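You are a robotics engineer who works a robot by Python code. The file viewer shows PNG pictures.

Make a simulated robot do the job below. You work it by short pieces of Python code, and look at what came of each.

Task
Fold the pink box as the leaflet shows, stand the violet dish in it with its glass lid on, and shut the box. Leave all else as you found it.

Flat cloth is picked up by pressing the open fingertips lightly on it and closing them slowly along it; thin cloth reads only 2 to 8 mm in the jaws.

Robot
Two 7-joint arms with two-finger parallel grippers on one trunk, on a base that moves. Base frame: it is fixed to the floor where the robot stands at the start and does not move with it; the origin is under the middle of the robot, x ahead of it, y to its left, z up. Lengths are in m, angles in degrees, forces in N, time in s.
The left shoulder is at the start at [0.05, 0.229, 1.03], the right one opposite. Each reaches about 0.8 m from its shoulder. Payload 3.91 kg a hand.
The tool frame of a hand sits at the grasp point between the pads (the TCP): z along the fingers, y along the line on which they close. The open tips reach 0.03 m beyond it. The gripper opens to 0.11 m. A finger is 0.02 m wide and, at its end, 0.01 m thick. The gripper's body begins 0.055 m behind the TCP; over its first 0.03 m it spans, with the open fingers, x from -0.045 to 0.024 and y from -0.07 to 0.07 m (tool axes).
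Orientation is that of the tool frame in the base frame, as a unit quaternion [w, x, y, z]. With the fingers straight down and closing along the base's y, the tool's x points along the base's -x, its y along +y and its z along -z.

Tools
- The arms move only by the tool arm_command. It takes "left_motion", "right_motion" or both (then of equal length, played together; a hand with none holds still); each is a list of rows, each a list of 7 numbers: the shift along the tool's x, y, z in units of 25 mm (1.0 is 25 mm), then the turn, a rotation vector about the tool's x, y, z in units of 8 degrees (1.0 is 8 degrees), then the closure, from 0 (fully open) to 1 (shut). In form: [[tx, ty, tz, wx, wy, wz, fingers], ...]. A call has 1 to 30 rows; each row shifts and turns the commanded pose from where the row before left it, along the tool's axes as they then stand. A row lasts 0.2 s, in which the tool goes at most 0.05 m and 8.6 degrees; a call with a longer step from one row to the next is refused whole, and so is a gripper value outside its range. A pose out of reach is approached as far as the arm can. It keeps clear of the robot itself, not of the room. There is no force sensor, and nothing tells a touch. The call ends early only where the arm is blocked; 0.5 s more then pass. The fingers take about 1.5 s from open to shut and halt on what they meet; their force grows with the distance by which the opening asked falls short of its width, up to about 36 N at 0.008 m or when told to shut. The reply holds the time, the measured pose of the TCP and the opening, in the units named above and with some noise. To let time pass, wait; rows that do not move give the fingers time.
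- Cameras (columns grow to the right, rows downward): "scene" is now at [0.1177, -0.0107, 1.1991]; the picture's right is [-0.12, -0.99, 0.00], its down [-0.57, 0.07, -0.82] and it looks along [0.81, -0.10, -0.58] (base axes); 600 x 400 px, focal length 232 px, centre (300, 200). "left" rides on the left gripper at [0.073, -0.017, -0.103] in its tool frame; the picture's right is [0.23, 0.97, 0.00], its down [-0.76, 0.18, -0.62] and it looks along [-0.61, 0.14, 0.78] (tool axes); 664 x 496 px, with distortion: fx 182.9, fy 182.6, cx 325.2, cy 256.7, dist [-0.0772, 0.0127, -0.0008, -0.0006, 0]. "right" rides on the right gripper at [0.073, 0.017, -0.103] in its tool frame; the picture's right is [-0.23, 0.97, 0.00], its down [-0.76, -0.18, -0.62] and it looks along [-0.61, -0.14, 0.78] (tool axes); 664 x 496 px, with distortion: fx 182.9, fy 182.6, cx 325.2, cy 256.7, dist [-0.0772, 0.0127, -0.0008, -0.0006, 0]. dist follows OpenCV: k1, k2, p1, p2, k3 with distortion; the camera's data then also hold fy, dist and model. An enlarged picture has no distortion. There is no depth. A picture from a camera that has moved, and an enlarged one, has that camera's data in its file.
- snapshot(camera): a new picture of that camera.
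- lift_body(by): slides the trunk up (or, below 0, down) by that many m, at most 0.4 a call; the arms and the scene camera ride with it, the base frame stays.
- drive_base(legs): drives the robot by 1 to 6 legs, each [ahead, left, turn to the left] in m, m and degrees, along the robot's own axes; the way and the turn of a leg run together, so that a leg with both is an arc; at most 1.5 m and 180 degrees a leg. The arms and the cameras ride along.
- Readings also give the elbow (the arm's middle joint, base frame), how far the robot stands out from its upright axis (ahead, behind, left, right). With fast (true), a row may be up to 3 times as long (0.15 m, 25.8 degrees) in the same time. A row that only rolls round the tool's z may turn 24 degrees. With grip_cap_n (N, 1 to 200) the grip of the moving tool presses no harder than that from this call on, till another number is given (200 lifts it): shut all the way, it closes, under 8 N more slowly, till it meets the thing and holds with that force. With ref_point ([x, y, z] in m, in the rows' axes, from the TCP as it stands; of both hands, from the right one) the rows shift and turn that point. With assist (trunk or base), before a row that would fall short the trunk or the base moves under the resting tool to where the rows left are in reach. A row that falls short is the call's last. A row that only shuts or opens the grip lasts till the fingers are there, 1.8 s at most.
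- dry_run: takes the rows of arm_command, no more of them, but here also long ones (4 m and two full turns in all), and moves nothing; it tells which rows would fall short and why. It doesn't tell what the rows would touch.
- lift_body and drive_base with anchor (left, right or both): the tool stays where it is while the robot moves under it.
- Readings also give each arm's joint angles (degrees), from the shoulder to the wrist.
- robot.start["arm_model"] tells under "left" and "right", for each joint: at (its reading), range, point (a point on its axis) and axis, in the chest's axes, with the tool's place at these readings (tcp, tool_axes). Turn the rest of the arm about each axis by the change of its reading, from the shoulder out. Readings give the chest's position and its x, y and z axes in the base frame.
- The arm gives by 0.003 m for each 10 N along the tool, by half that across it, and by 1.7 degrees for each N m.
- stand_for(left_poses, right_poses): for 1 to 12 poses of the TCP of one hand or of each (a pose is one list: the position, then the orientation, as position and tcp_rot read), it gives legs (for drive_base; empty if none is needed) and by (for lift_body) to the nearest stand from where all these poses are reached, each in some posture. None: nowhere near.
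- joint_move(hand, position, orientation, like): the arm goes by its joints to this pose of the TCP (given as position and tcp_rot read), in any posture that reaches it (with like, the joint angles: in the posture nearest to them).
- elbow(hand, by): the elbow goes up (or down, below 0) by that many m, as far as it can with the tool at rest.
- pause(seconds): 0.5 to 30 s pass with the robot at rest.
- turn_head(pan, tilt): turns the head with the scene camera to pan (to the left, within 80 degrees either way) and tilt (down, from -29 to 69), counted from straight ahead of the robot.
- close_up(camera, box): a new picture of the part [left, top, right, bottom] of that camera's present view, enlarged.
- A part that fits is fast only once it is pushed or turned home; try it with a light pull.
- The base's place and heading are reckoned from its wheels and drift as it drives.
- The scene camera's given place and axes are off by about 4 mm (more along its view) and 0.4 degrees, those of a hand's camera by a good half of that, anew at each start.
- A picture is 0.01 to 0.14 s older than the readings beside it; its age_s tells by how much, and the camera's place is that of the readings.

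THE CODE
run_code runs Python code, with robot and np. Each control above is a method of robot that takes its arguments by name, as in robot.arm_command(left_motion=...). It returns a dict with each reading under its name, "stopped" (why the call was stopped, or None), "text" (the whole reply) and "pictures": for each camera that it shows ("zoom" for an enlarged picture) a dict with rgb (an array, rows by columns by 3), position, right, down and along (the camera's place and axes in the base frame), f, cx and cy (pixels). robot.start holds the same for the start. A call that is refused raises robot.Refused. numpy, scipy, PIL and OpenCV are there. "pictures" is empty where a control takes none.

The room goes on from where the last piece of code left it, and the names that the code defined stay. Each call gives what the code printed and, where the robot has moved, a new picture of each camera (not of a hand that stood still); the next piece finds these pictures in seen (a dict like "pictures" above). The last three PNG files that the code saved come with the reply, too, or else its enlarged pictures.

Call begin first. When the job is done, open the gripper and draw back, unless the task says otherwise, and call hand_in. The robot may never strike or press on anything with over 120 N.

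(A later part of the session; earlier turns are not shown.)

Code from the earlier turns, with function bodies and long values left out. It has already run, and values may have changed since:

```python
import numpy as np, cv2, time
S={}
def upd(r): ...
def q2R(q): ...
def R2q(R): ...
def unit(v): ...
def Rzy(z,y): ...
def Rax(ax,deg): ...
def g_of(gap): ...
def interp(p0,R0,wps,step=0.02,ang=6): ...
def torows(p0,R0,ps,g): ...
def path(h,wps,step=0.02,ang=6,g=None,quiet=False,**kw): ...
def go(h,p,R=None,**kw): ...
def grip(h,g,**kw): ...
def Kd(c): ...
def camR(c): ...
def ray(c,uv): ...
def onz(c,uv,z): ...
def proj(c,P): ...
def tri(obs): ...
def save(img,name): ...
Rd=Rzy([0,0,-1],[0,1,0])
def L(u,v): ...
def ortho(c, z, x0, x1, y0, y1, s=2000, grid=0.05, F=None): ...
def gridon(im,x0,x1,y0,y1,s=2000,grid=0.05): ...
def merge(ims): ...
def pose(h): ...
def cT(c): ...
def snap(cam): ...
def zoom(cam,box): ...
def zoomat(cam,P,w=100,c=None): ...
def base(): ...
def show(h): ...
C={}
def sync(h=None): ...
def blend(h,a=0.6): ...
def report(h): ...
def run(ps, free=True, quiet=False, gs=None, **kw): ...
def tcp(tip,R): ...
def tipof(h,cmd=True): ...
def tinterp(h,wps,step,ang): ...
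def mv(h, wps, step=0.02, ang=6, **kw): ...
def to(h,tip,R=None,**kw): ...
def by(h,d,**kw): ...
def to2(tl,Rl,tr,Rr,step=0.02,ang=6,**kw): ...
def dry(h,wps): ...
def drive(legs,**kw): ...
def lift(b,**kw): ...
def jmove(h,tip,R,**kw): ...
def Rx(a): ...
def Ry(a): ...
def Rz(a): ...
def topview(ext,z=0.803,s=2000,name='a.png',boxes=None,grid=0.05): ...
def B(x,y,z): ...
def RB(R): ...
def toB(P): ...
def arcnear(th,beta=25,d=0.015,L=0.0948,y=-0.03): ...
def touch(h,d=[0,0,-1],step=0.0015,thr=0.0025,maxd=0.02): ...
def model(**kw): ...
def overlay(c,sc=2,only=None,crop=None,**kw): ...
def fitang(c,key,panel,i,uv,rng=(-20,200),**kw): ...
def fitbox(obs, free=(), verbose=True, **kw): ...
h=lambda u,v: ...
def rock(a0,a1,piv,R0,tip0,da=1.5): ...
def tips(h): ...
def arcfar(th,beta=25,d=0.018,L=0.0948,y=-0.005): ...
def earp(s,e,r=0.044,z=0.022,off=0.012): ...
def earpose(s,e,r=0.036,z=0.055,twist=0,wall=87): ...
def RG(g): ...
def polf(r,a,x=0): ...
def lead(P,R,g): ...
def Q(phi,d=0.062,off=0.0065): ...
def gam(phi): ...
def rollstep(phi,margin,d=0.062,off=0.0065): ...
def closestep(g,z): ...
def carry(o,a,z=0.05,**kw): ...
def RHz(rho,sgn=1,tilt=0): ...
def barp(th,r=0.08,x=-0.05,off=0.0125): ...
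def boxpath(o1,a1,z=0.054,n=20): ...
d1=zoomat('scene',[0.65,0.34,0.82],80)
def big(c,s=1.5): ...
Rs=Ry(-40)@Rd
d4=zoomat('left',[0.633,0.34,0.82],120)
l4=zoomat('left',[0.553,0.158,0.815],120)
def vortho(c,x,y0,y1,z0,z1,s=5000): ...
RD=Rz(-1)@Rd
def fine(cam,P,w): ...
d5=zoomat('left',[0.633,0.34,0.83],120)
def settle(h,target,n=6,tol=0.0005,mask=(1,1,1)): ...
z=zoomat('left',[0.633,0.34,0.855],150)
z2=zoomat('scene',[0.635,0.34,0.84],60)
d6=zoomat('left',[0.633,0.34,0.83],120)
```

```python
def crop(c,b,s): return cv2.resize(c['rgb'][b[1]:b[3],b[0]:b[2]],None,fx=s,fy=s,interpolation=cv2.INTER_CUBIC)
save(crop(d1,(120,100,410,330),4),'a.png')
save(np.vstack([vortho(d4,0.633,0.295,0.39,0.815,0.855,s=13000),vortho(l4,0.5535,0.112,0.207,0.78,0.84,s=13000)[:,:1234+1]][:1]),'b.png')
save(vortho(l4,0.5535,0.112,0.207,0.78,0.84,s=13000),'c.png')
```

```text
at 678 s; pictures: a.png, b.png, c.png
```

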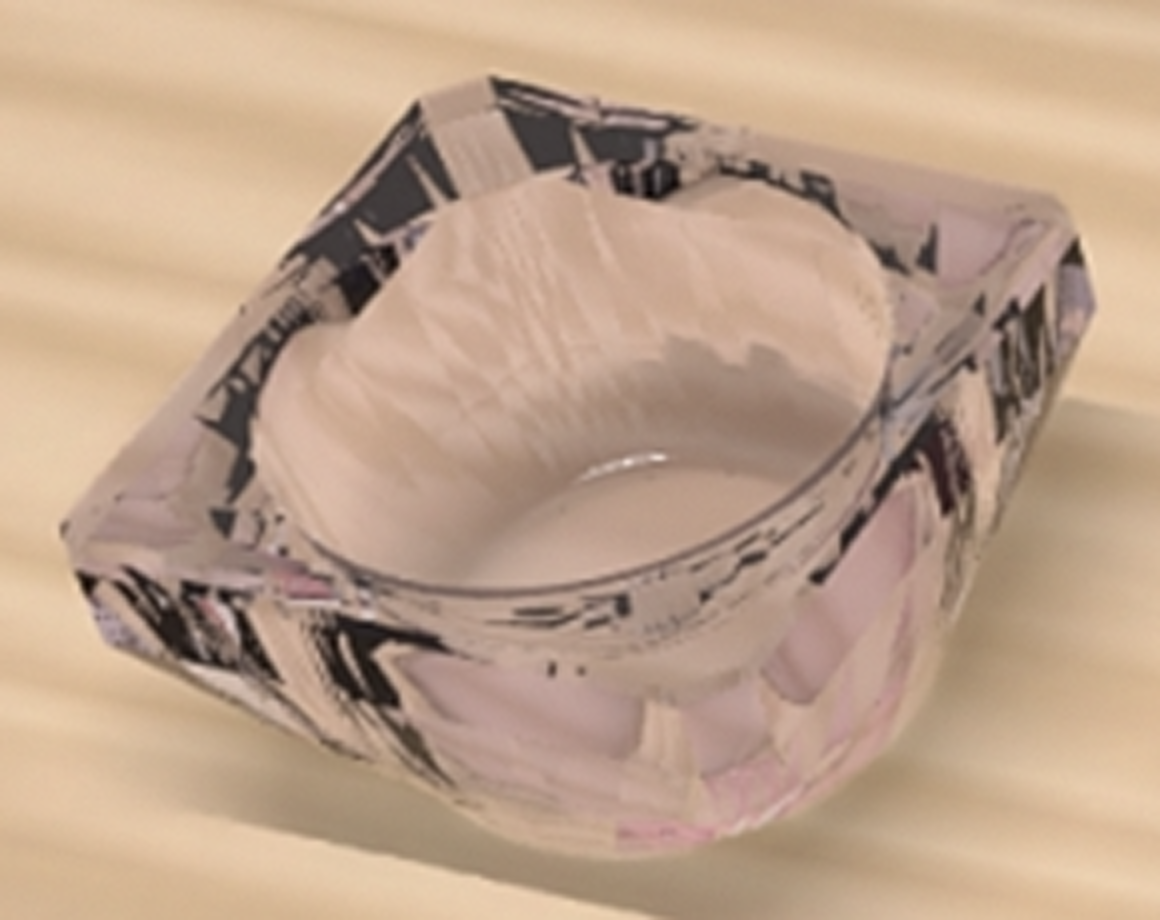

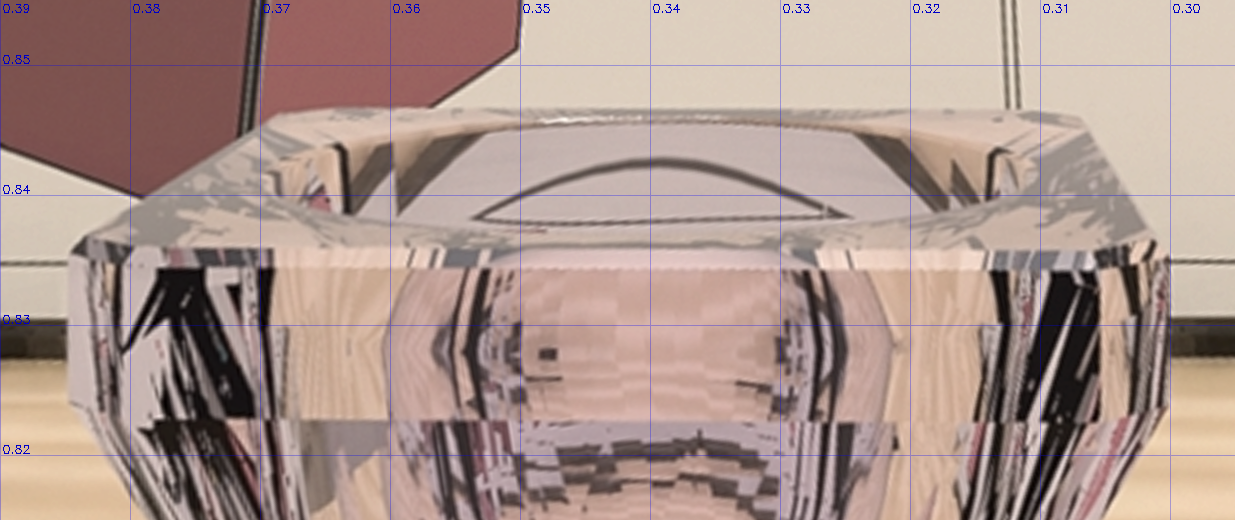

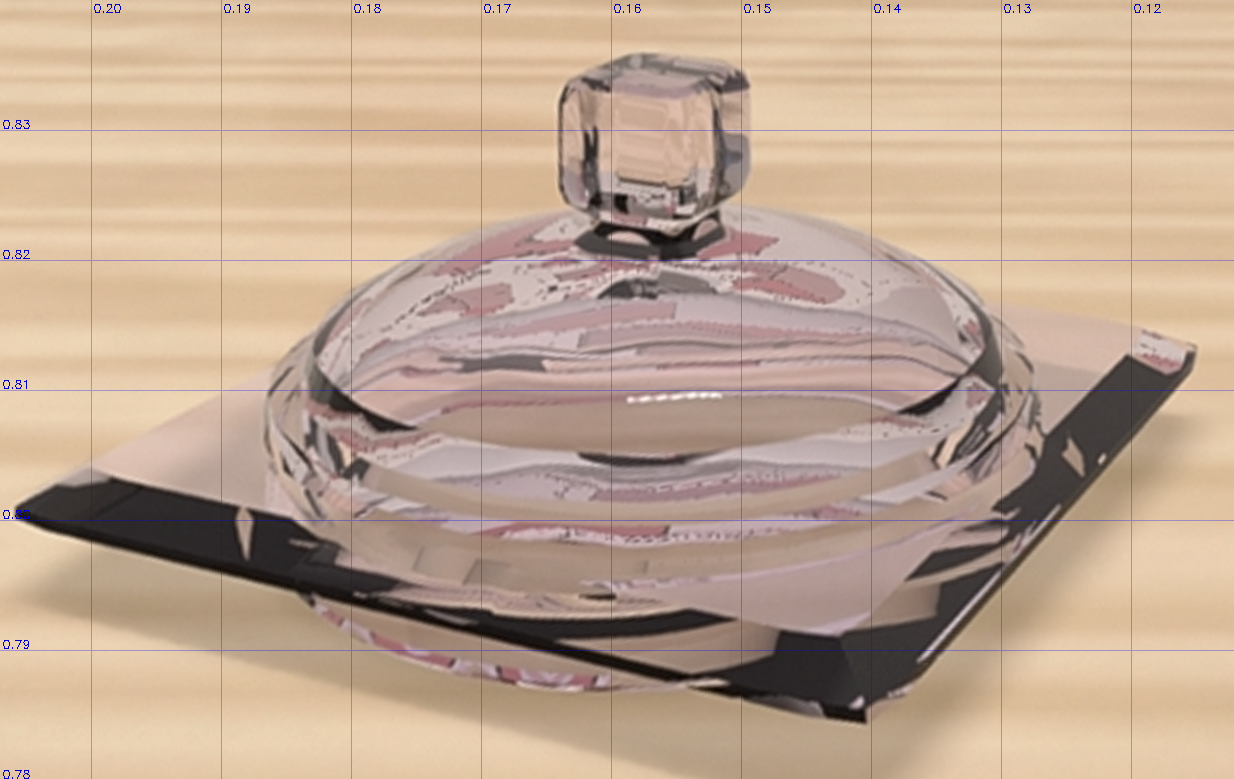

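```python
to('left',[0.56,0.34,0.90],Rs,quiet=True)
grip('left',1.0)
to('left',[0.634,0.342,0.90],RD,quiet=True)
to('left',[0.634,0.342,0.881],RD,step=0.006)
settle('left',[0.634,0.342,0.880],mask=(1,1,0),tol=0.0008)
for i in range(16):
    by('left',[0,0,-0.0015],free=False,quiet=True)
    m=tipof('left',False); c_=tipof('left'); print(m,round((m[2]-c_[2])*1000,1))
    if m[2]-c_[2]>0.010: break
z2=zoomat('scene',[0.635,0.34,0.84],60); save(z2['rgb'],'c.png')
by('left',[0,0,0.02],step=0.004,free=False)
z2=zoomat('scene',[0.635,0.34,0.84],60); save(z2['rgb'],'b.png')
```

```text
left gap 0.0002
left tip [0.6335 0.3433 0.8797] err mm [-0.5  1.3 -1.3] deg [ 0.1 -0.1  0.3] gap 0.0002
settled [0.6346 0.3415 0.8808] cmd [0.6324 0.3408 0.8802]
[0.6333 0.34   0.8795] 0.8
[0.6339 0.341  0.8783] 1.1
[0.6331 0.3412 0.8755] -0.2
[0.6335 0.3412 0.8744] 0.2
[0.6337 0.3412 0.8741] 1.4
[0.6336 0.3412 0.8741] 2.9
[0.6336 0.3412 0.8741] 4.4
[0.6337 0.341  0.8741] 5.9
[0.6337 0.341  0.874 ] 7.3
[0.6337 0.341  0.8739] 8.7
[0.6337 0.341  0.8739] 10.2
left tip [0.6342 0.3402 0.8849] err mm [ 1.7 -0.6  1.2] deg [0.1 0.1 0.1] gap 0.0002
at 692 s; pictures: scene, left, c.png, b.png
```

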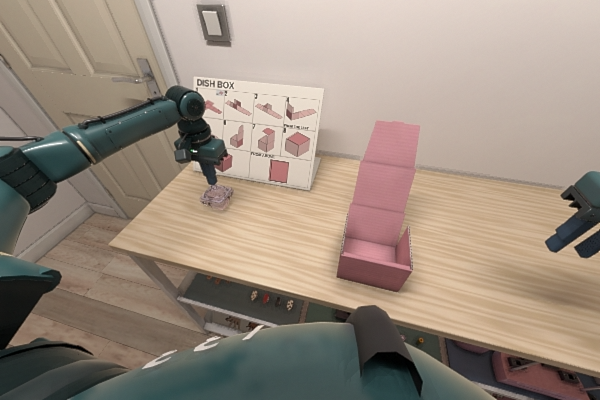

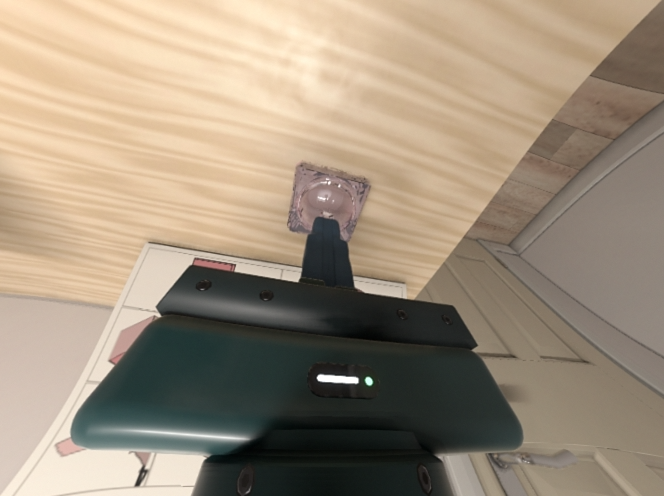

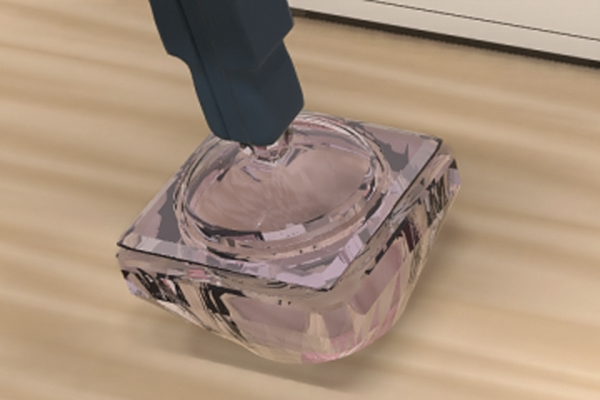

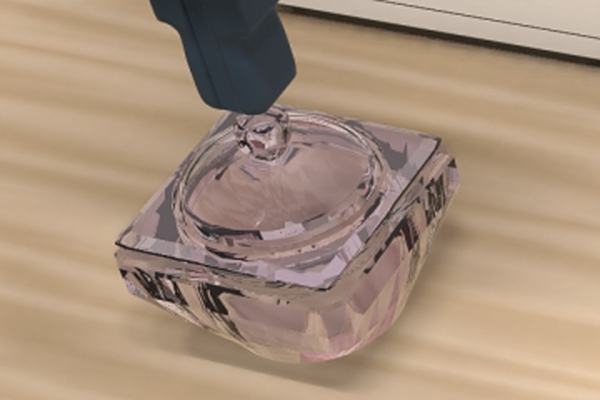

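```python
grip('left',g_of(0.03),grip_cap_n=200)
to('left',[0.634,0.342,0.864],RD,step=0.005,quiet=True)
settle('left',[0.634,0.3418,0.863],tol=0.0006)
grip('left',1.0,grip_cap_n=15); upd(robot.pause(seconds=1)); report('left')
t0=tipof('left').copy(); m0=tipof('left',False).copy()
def probe(yaw):
    R=Rz(yaw)@RD
    to('left',t0+[0,0,0.002],C['left'][1],step=0.002,free=False,quiet=True); up=tipof('left',False)[2]
    to('left',t0+[0,0,0.002],R,ang=3,free=False,quiet=True)
    to('left',t0+[0,0,-0.003],R,step=0.001,free=False,quiet=True)
    print(yaw,'up %.4f'%up,tipof('left',False),np.round((tipof('left',False)-m0)*1000,1))
ims=[]
for yaw in (0,6,12,20):
    probe(yaw); ims.append(zoomat('scene',[0.635,0.34,0.84],60)['rgb'])
save(np.vstack([np.hstack(ims[:2]),np.hstack(ims[2:])]),'a.png')
```

```text
left gap 0.0301
settled [0.6338 0.3418 0.8631] cmd [0.6341 0.3417 0.8628]
left gap 0.0115
left tip [0.6339 0.3417 0.8632] err mm [-0.2  0.2  0.4] deg [-0.2 -0.1 -0.4] gap 0.0115
0 up 0.8633 [0.6346 0.3417 0.8639] [ 0.8 -0.1  0.7]
6 up 0.8656 [0.6329 0.3402 0.8626] [-1.  -1.5 -0.6]
12 up 0.8659 [0.6339 0.3416 0.8617] [ 0.  -0.1 -1.5]
20 up 0.8663 [0.6344 0.3413 0.8632] [ 0.5 -0.5  0. ]
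at 709 s; pictures: scene, left, a.png
```

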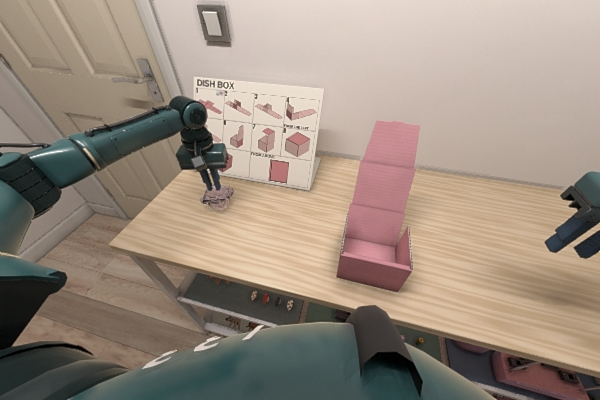

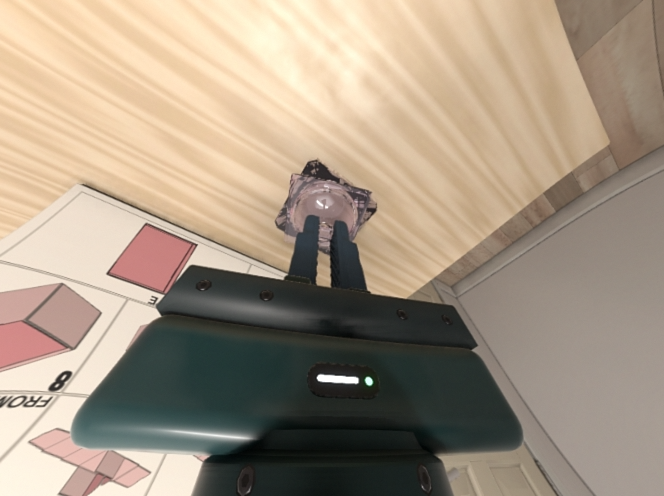

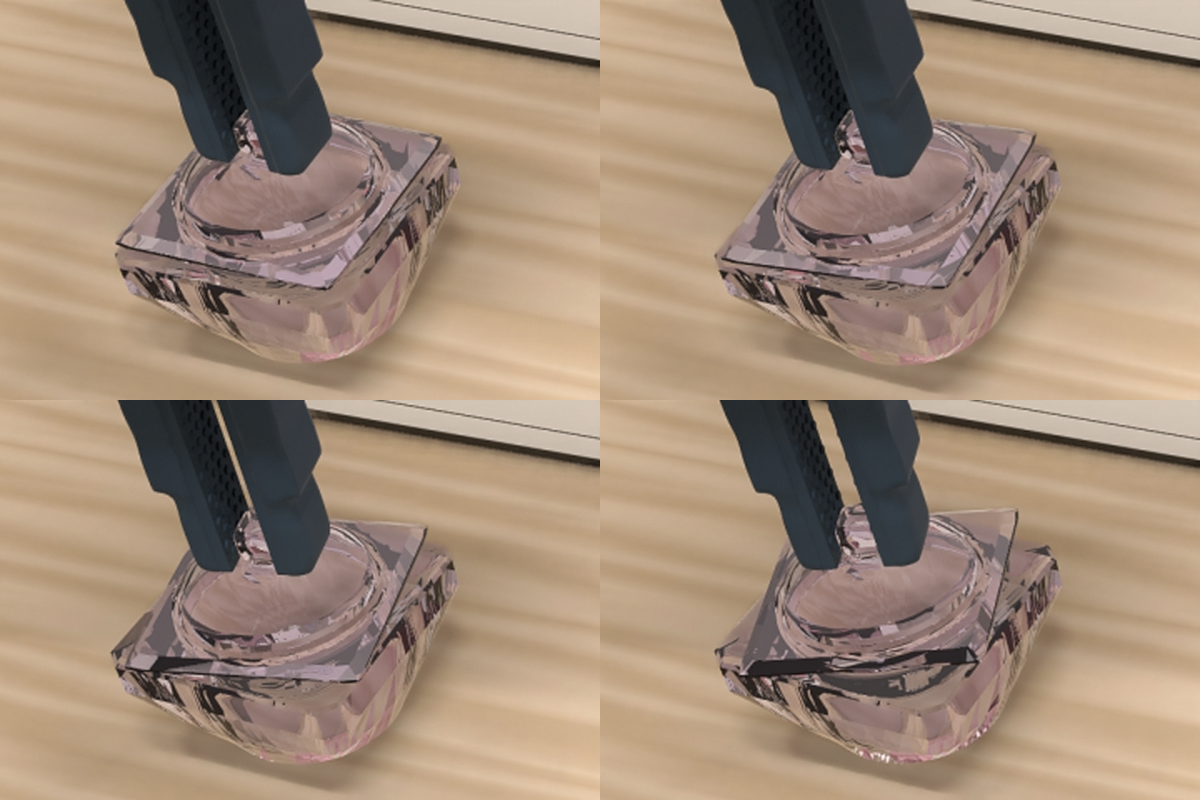

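```python
to('left',t0+[0,0,0.002],C['left'][1],step=0.002,free=False,quiet=True)
R=Rz(12)@RD
to('left',t0+[0,0,0.002],R,ang=3,free=False,quiet=True)
settle('left',[0.6339,0.3417,0.8655],mask=(1,1,0),tol=0.0005)
for i in range(12):
    by('left',[0,0,-0.001],free=False,quiet=True)
    m=tipof('left',False); c_=tipof('left'); print(m,round((m[2]-c_[2])*1000,1))
    if m[2]-c_[2]>0.0035: break
z=zoomat('left',[0.633,0.34,0.855],150); save(z['rgb'],'b.png')
z2=zoomat('scene',[0.635,0.34,0.84],60); save(z2['rgb'],'c.png')
```

```text
settled [0.6337 0.3417 0.8659] cmd [0.6334 0.3416 0.8648]
[0.6338 0.3421 0.8651] 1.3
[0.6331 0.3423 0.8646] 1.8
[0.6333 0.3419 0.8642] 2.4
[0.6343 0.3417 0.8646] 3.8
at 713 s; pictures: scene, left, b.png, c.png
```

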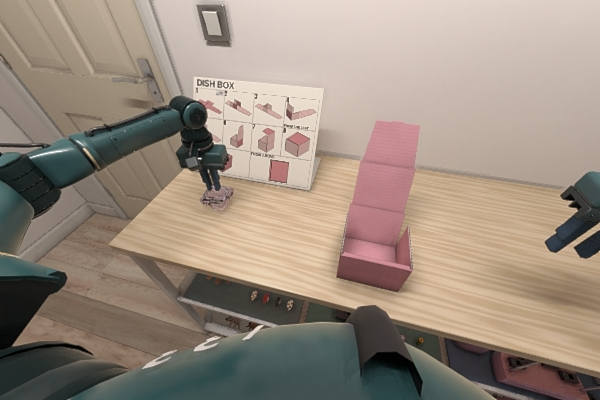

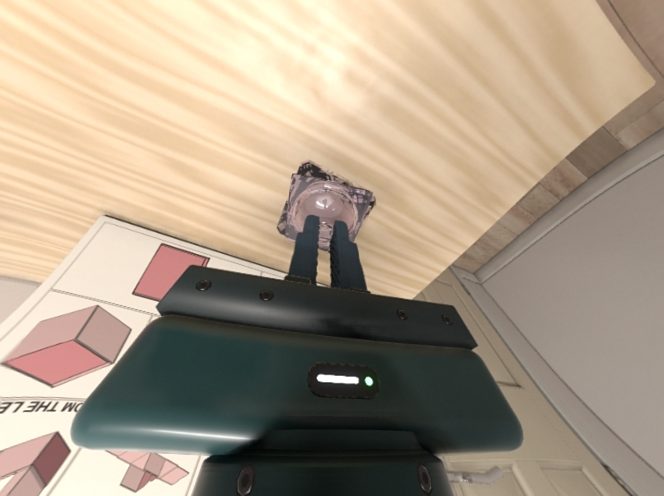

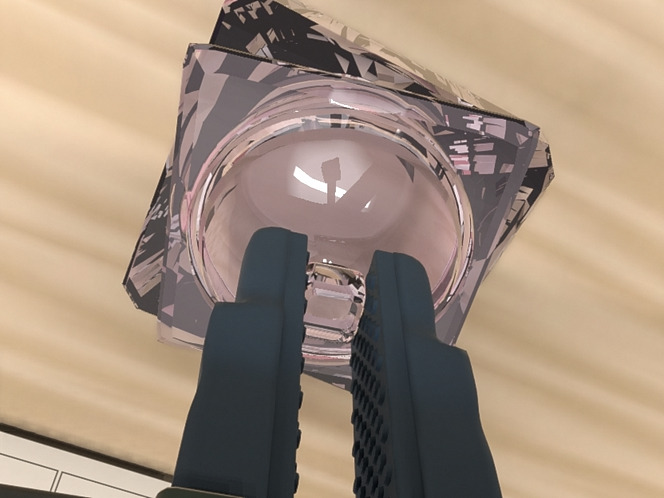

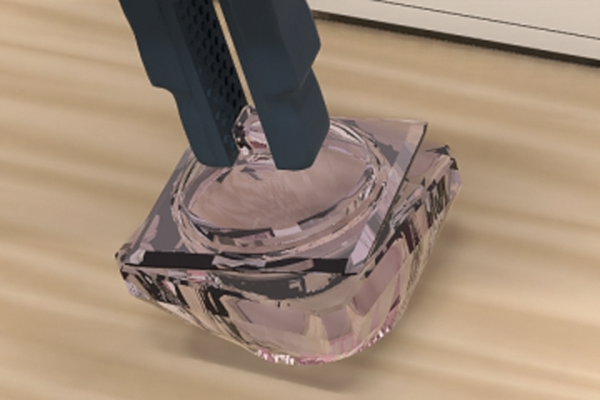

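```python
by('left',[0,0,0.0035],step=0.002,free=False,quiet=True)
grip('left',g_of(0.03))
z2=zoomat('scene',[0.635,0.34,0.84],60); save(z2['rgb'],'b.png')
def sideview(name='a.png'):
    by('left',[0,0,0.035],step=0.01,quiet=True)
    grip('left',0.0,grip_cap_n=200)
    to('left',[0.56,0.34,0.895],Rs,quiet=True); to('left',[0.56,0.345,0.815],Ry(-45)@Rd,step=0.012,quiet=True)
    d=zoomat('left',[0.633,0.34,0.83],110); print(d['position'])
    save(vortho(d,0.633,0.285,0.395,0.785,0.87,s=9000),name)
    to('left',[0.56,0.34,0.90],Rs,quiet=True)
    return d
d7=sideview()
```

```text
left gap 0.0304
left gap 0.1096
[0.4162 0.327  0.8568]
at 723 s; pictures: scene, left, b.png, a.png
```

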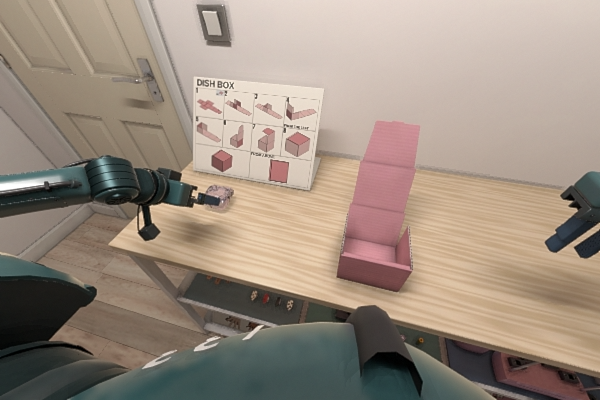

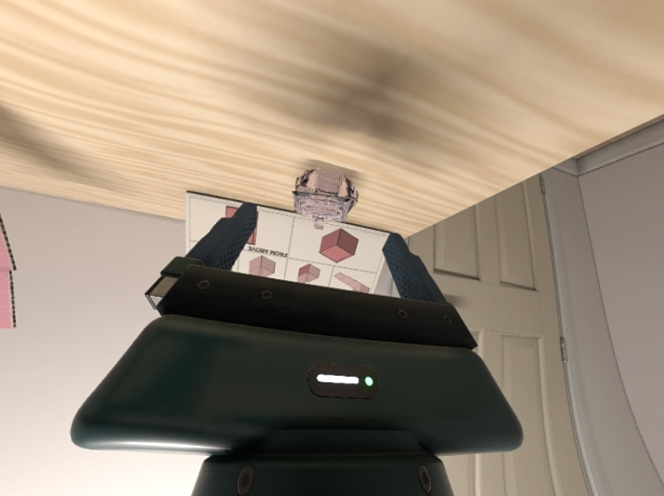

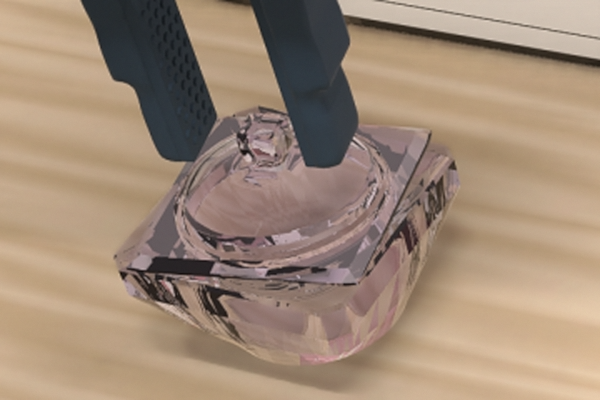

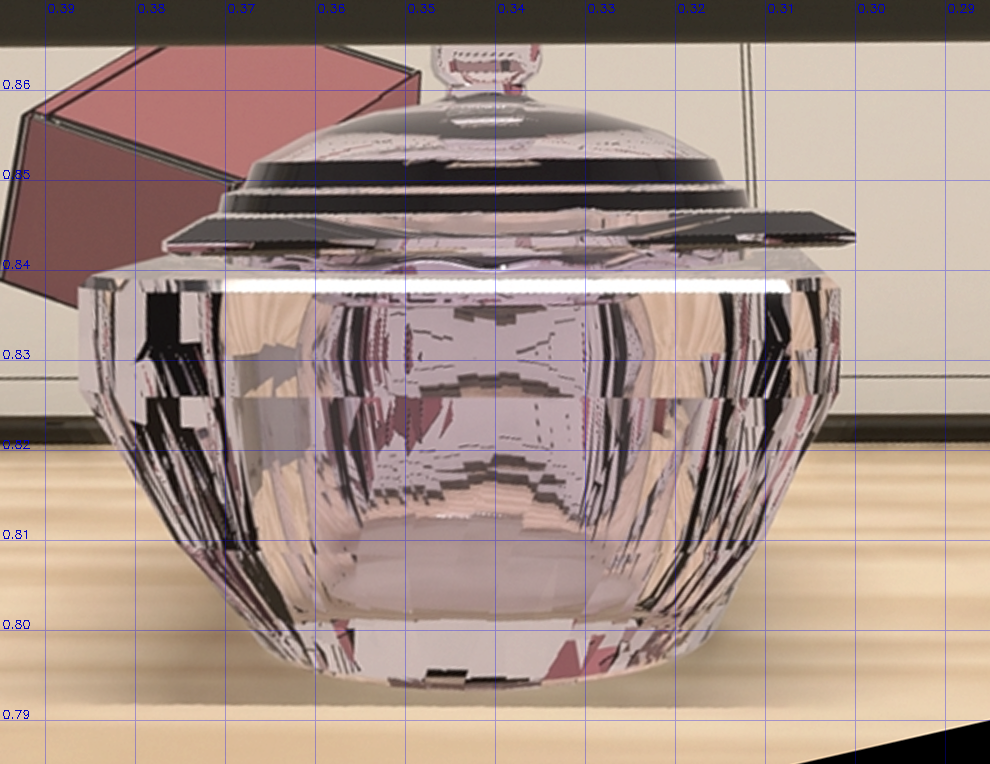

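```python
def loosetwist(y0,seq,z=0.8625,ctr=(0.634,0.3415)):
    to('left',[ctr[0],ctr[1],0.895],Rz(y0)@RD,quiet=True)
    grip('left',g_of(0.03))
    to('left',[ctr[0],ctr[1],z],Rz(y0)@RD,step=0.006,quiet=True)
    settle('left',[ctr[0],ctr[1],z],tol=0.0007)
    grip('left',g_of(0.0132))
    ims=[]
    for a in seq:
        to('left',tipof('left'),Rz(a)@RD,ang=3,free=False,quiet=True)
        ims.append(zoomat('scene',[0.635,0.34,0.84],60)['rgb'])
    grip('left',g_of(0.03))
    ims.append(zoomat('scene',[0.635,0.34,0.84],60)['rgb'])
    while len(ims)%2: ims.append(ims[-1]*0)
    save(np.vstack([np.hstack(ims[i:i+2]) for i in range(0,len(ims),2)]),'b.png')
loosetwist(12,[28,38,22])
d8=sideview()
```

```text
left gap 0.0301
settled [0.6336 0.3411 0.8623] cmd [0.6338 0.3413 0.8624]
left gap 0.0131
left gap 0.0302
left gap 0.1098
[0.4156 0.3288 0.8563]
at 741 s; pictures: scene, b.png, a.png
```

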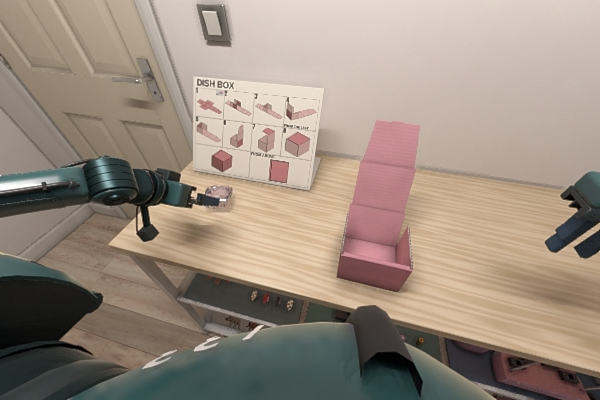

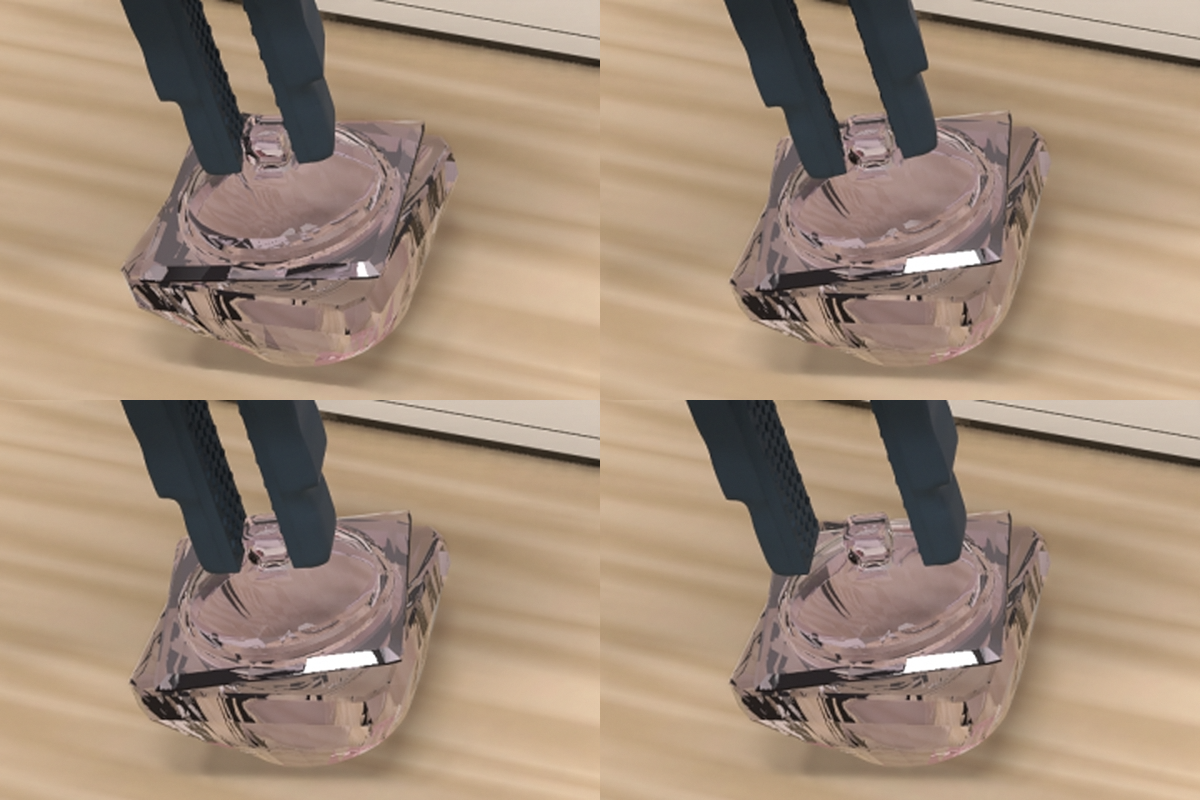

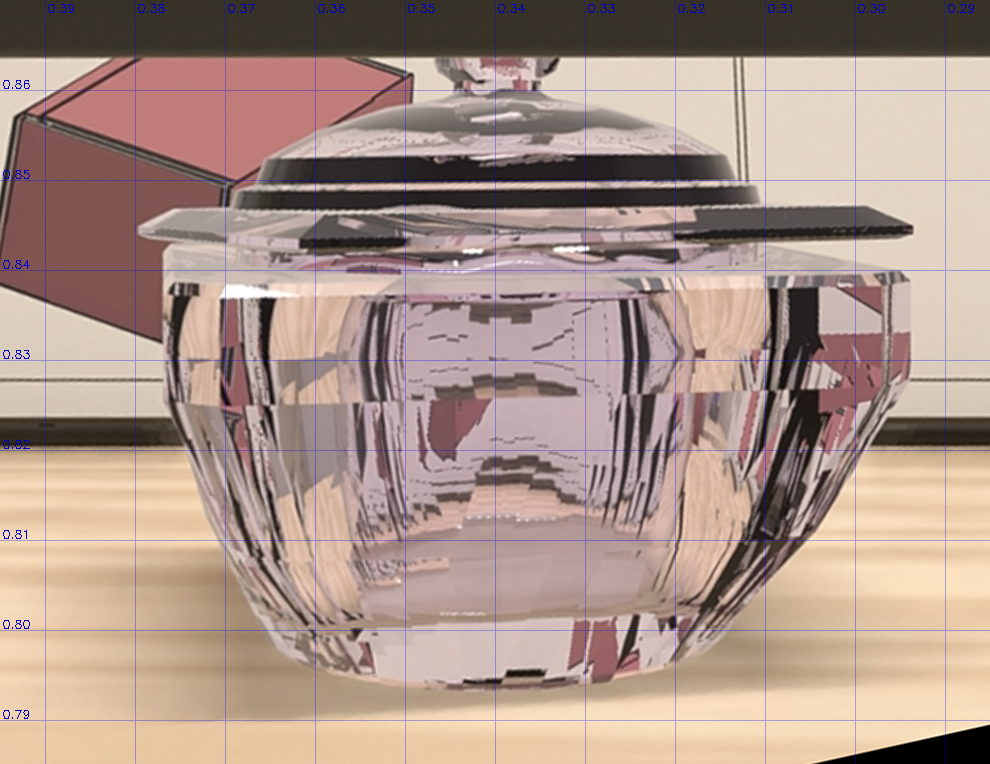

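```python
DC=np.array([0.634,0.341])
def squaredish(yaws=(0,90,0)):
    for a in yaws:
        R=Rz(a)@Rd
        to('left',[DC[0],DC[1],0.89],R,ang=8,quiet=True)
        to('left',[DC[0],DC[1],0.826],R,step=0.012,quiet=True)
        settle('left',[DC[0],DC[1],0.826],tol=0.0005,mask=(1,1,0))
        grip('left',g_of(0.06),grip_cap_n=10); upd(robot.pause(seconds=1)); print(a,tipof('left',False),S['left_finger_gap'])
        grip('left',0.0,grip_cap_n=200)
        to('left',[DC[0],DC[1],0.89],R,step=0.015,quiet=True)
dry('left',[([DC[0],DC[1],0.89],Rd),([DC[0],DC[1],0.89],Rz(90)@Rd),([DC[0],DC[1],0.826],Rz(90)@Rd)])
squaredish((0,))
z=zoomat('left',[0.633,0.34,0.845],120)
e=(0.58,0.69,0.285,0.395)
save(gridon(ortho(z,0.846,*e,s=7000),*e,s=7000,grid=0.01),'b.png')
```

```text
left every row is in reach
settled [0.6341 0.3411 0.8266] cmd [0.633  0.3411 0.8259]
left gap 0.0803
0 [0.6335 0.3422 0.8257] 0.0802
left gap 0.11
at 752 s; pictures: scene, left, b.png
```

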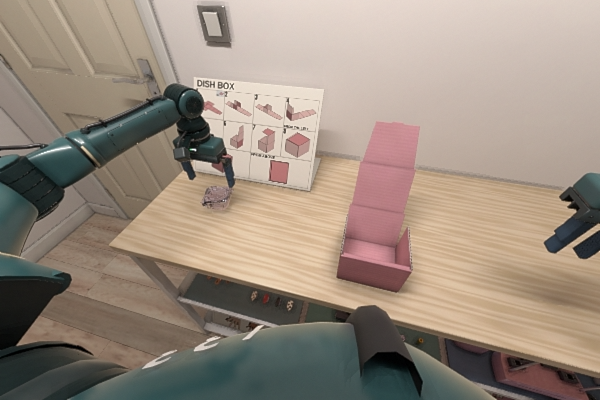

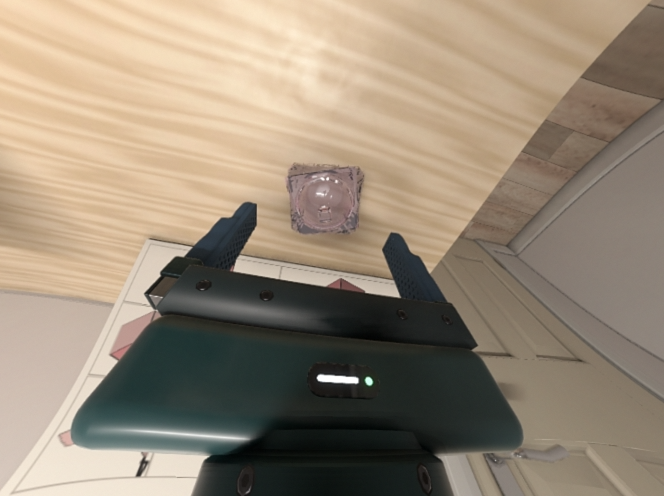

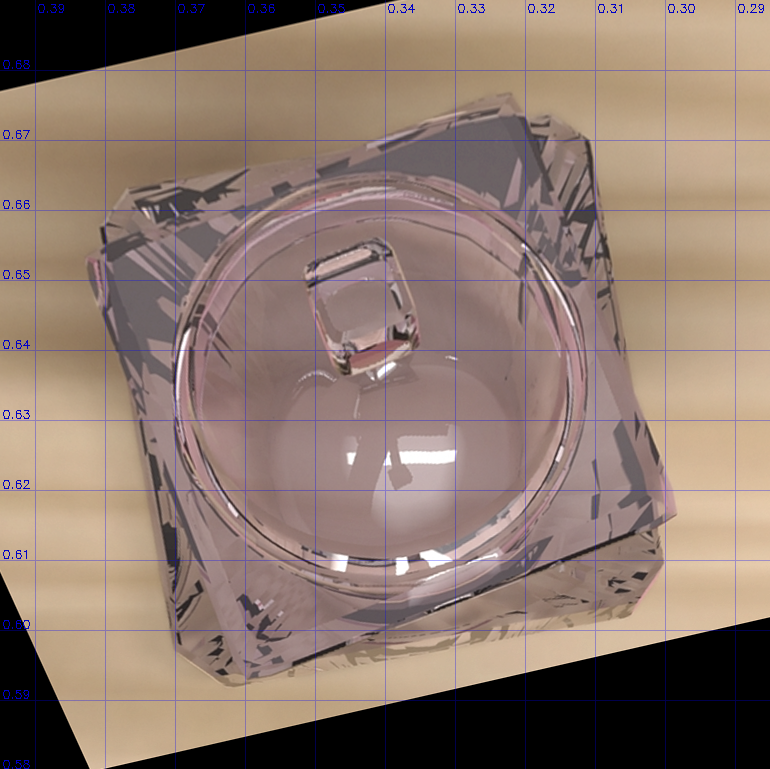

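```python
def redrop(y0,y1,ctr,z=0.8615,dz_in=0.0025):
    R0_=Rz(y0)@Rd; R1_=Rz(y1)@Rd
    to('left',[ctr[0],ctr[1],0.895],R0_,quiet=True)
    grip('left',g_of(0.03),grip_cap_n=200)
    to('left',[ctr[0],ctr[1],z],R0_,step=0.006,quiet=True)
    settle('left',[ctr[0],ctr[1],z],tol=0.0005,n=8)
    grip('left',1.0,grip_cap_n=20); upd(robot.pause(seconds=0.7)); m=tipof('left',False).copy()
    by('left',[0,0,0.008],step=0.002,free=False,quiet=True)
    a=zoomat('scene',[0.635,0.34,0.84],60)['rgb']
    to('left',tipof('left'),R1_,ang=3,free=False,quiet=True)
    settle('left',m+[0,0,0.006],tol=0.0003,n=10)
    for i in range(8):
        e=m-tipof('left',False)
        by('left',[0.5*e[0],0.5*e[1],-0.001],free=False,quiet=True)
        d=tipof('left',False)-m; print(np.round(d*1000,1),round((tipof('left',False)-tipof('left'))[2]*1000,1))
        if d[2]<dz_in or (tipof('left',False)-tipof('left'))[2]>0.0022: break
    b=zoomat('scene',[0.635,0.34,0.84],60)['rgb']
    grip('left',g_of(0.03))
    c=zoomat('scene',[0.635,0.34,0.84],60)['rgb']
    save(np.hstack([a,b,c]),'b.png')
redrop(21,10.5,(0.6345,0.3408))
d9=sideview()
```

```text
left gap 0.0296
settled [0.6344 0.3398 0.8621] cmd [0.6336 0.3403 0.8618]
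left gap 0.0112
settled [0.6344 0.3398 0.8682] cmd [0.6345 0.3404 0.8685]
[-0.2 -1.1  3.9] -1.4
[-0.2 -1.1  3.8] -0.5
[0.9 1.6 3.5] 0.2
[0.1 0.9 2.8] 0.5
[-0.1  0.8  2.6] 1.3
[-0.   0.8  2.6] 2.3
left gap 0.03
left gap 0.1098
[0.415  0.3272 0.8571]
at 776 s; pictures: scene, left, b.png, a.png
```

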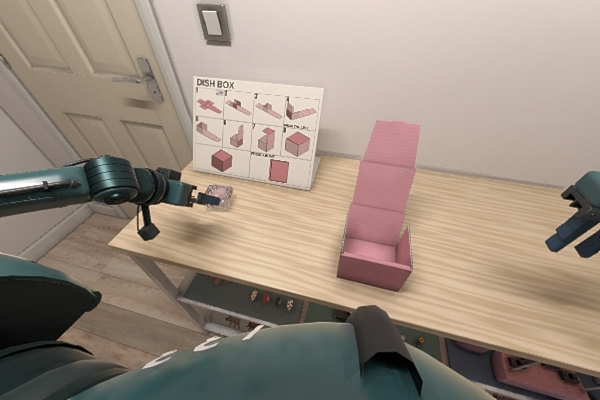

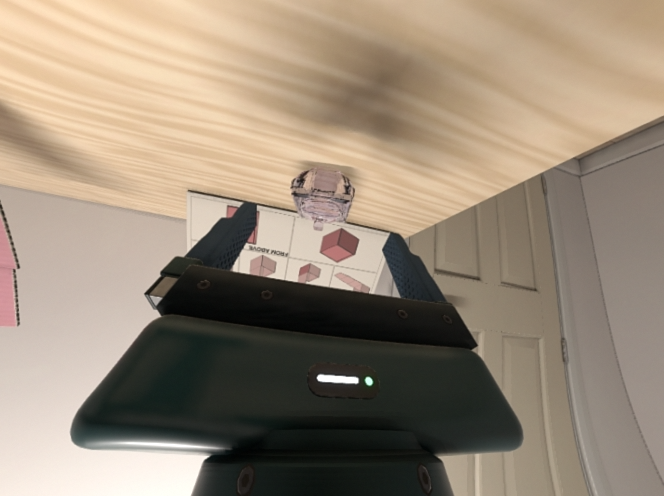

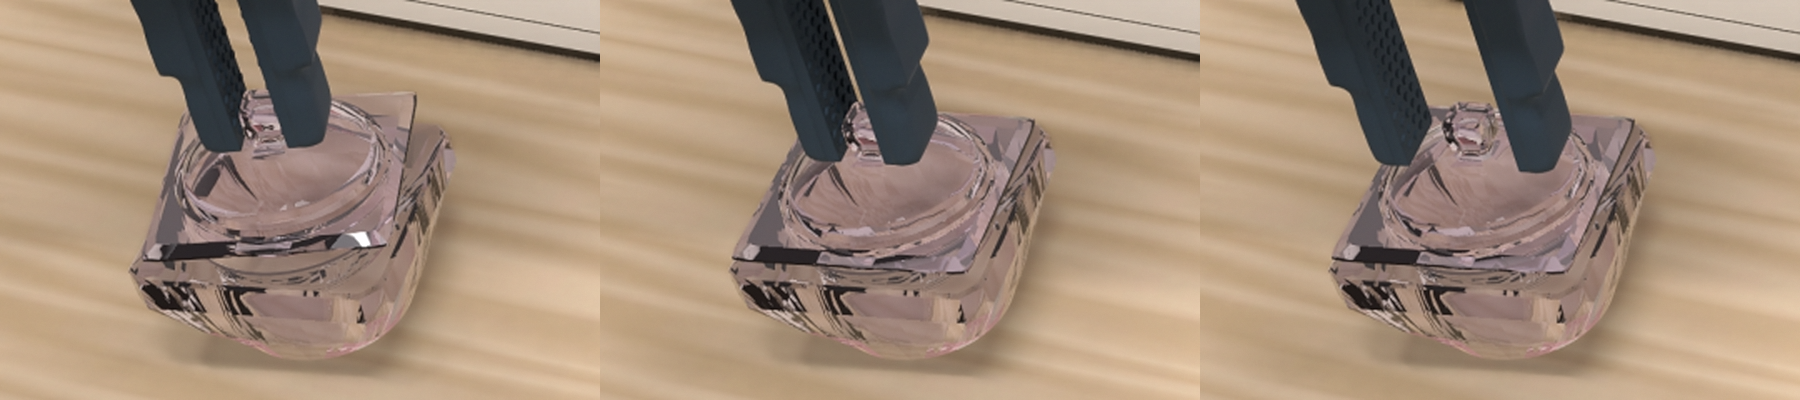

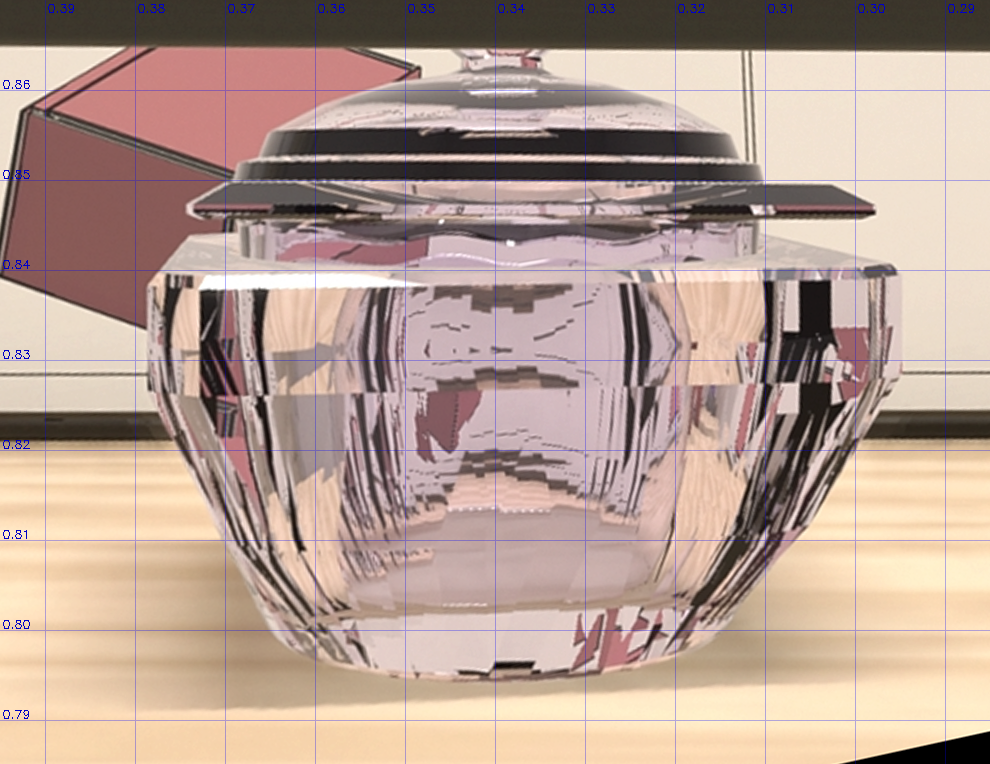

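```python
ctr=(0.6345,0.3405); R0_=Rz(10.5)@Rd
to('left',[ctr[0],ctr[1],0.895],R0_,quiet=True)
grip('left',g_of(0.03),grip_cap_n=200)
to('left',[ctr[0],ctr[1],0.864],R0_,step=0.006,quiet=True)
settle('left',[ctr[0],ctr[1],0.8638],tol=0.0005,n=8)
grip('left',1.0,grip_cap_n=30); upd(robot.pause(seconds=0.7)); m=tipof('left',False).copy()
def seat(rel,dy=10.5):
    to('left',m+[0,0,0.0045],C['left'][1],step=0.002,free=False,quiet=True)
    to('left',tipof('left'),Rz(dy+rel)@Rd,ang=3,free=False,quiet=True)
    for i in range(14):
        e=m-tipof('left',False)
        by('left',[0.4*e[0],0.4*e[1],-0.001],free=False,quiet=True)
        if (tipof('left',False)-tipof('left'))[2]>0.0028: break
    print(rel,np.round((tipof('left',False)-m)*1000,1))
    return zoomat('scene',[0.635,0.34,0.84],60)['rgb']
ims=[seat(r) for r in (8,12,16,22.5)]
save(np.vstack([np.hstack(ims[:2]),np.hstack(ims[2:])]),'a.png')
```

```text
left gap 0.0303
settled [0.6351 0.3397 0.8643] cmd [0.6347 0.3392 0.863 ]
left gap 0.0111
8 [-1.  -0.4 -2.9]
12 [ 0.8  0.4 -1.7]
16 [ 0.9 -0.8  0.4]
22.5 [-0.1 -0.7  1.3]
at 811 s; pictures: scene, left, a.png
```

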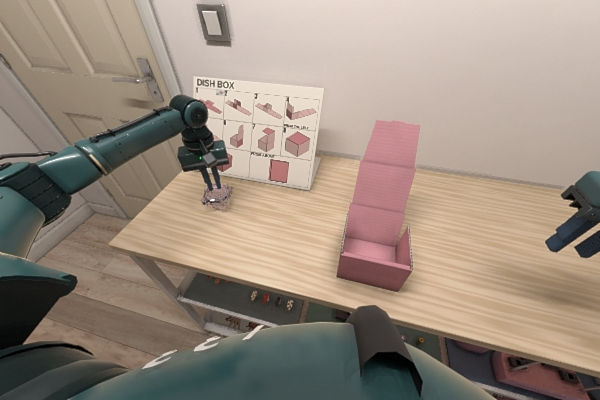

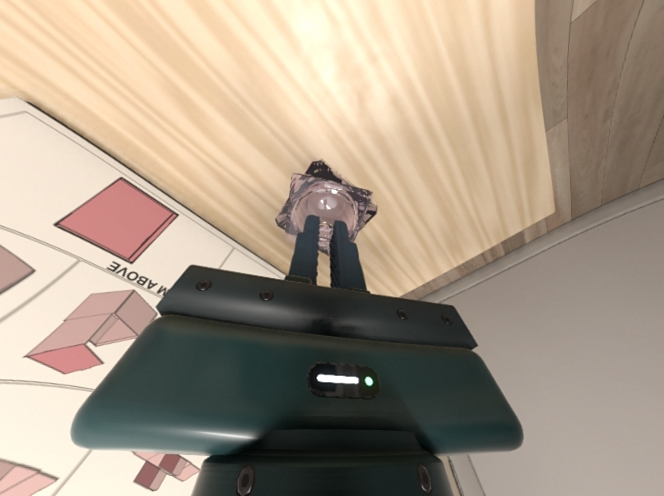

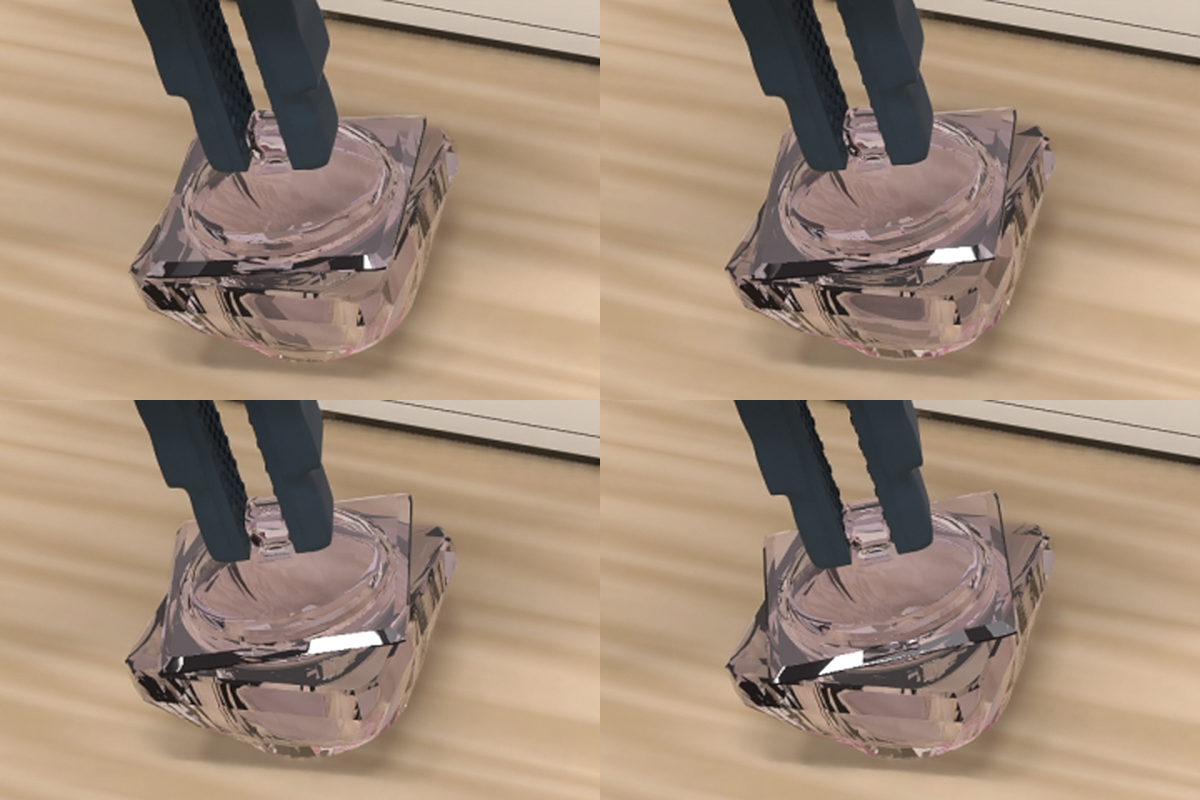

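```python
im=seat(7.7)
by('left',[0,0,0.002],free=False,quiet=True)
grip('left',g_of(0.03))
save(np.hstack([im,zoomat('scene',[0.635,0.34,0.84],60)['rgb']]),'b.png')
d10=sideview()
```

```text
7.7 [ 0.8 -0.2  1.8]
left gap 0.0301
left gap 0.1097
[0.4141 0.3271 0.8561]
at 826 s; pictures: scene, left, b.png, a.png
```

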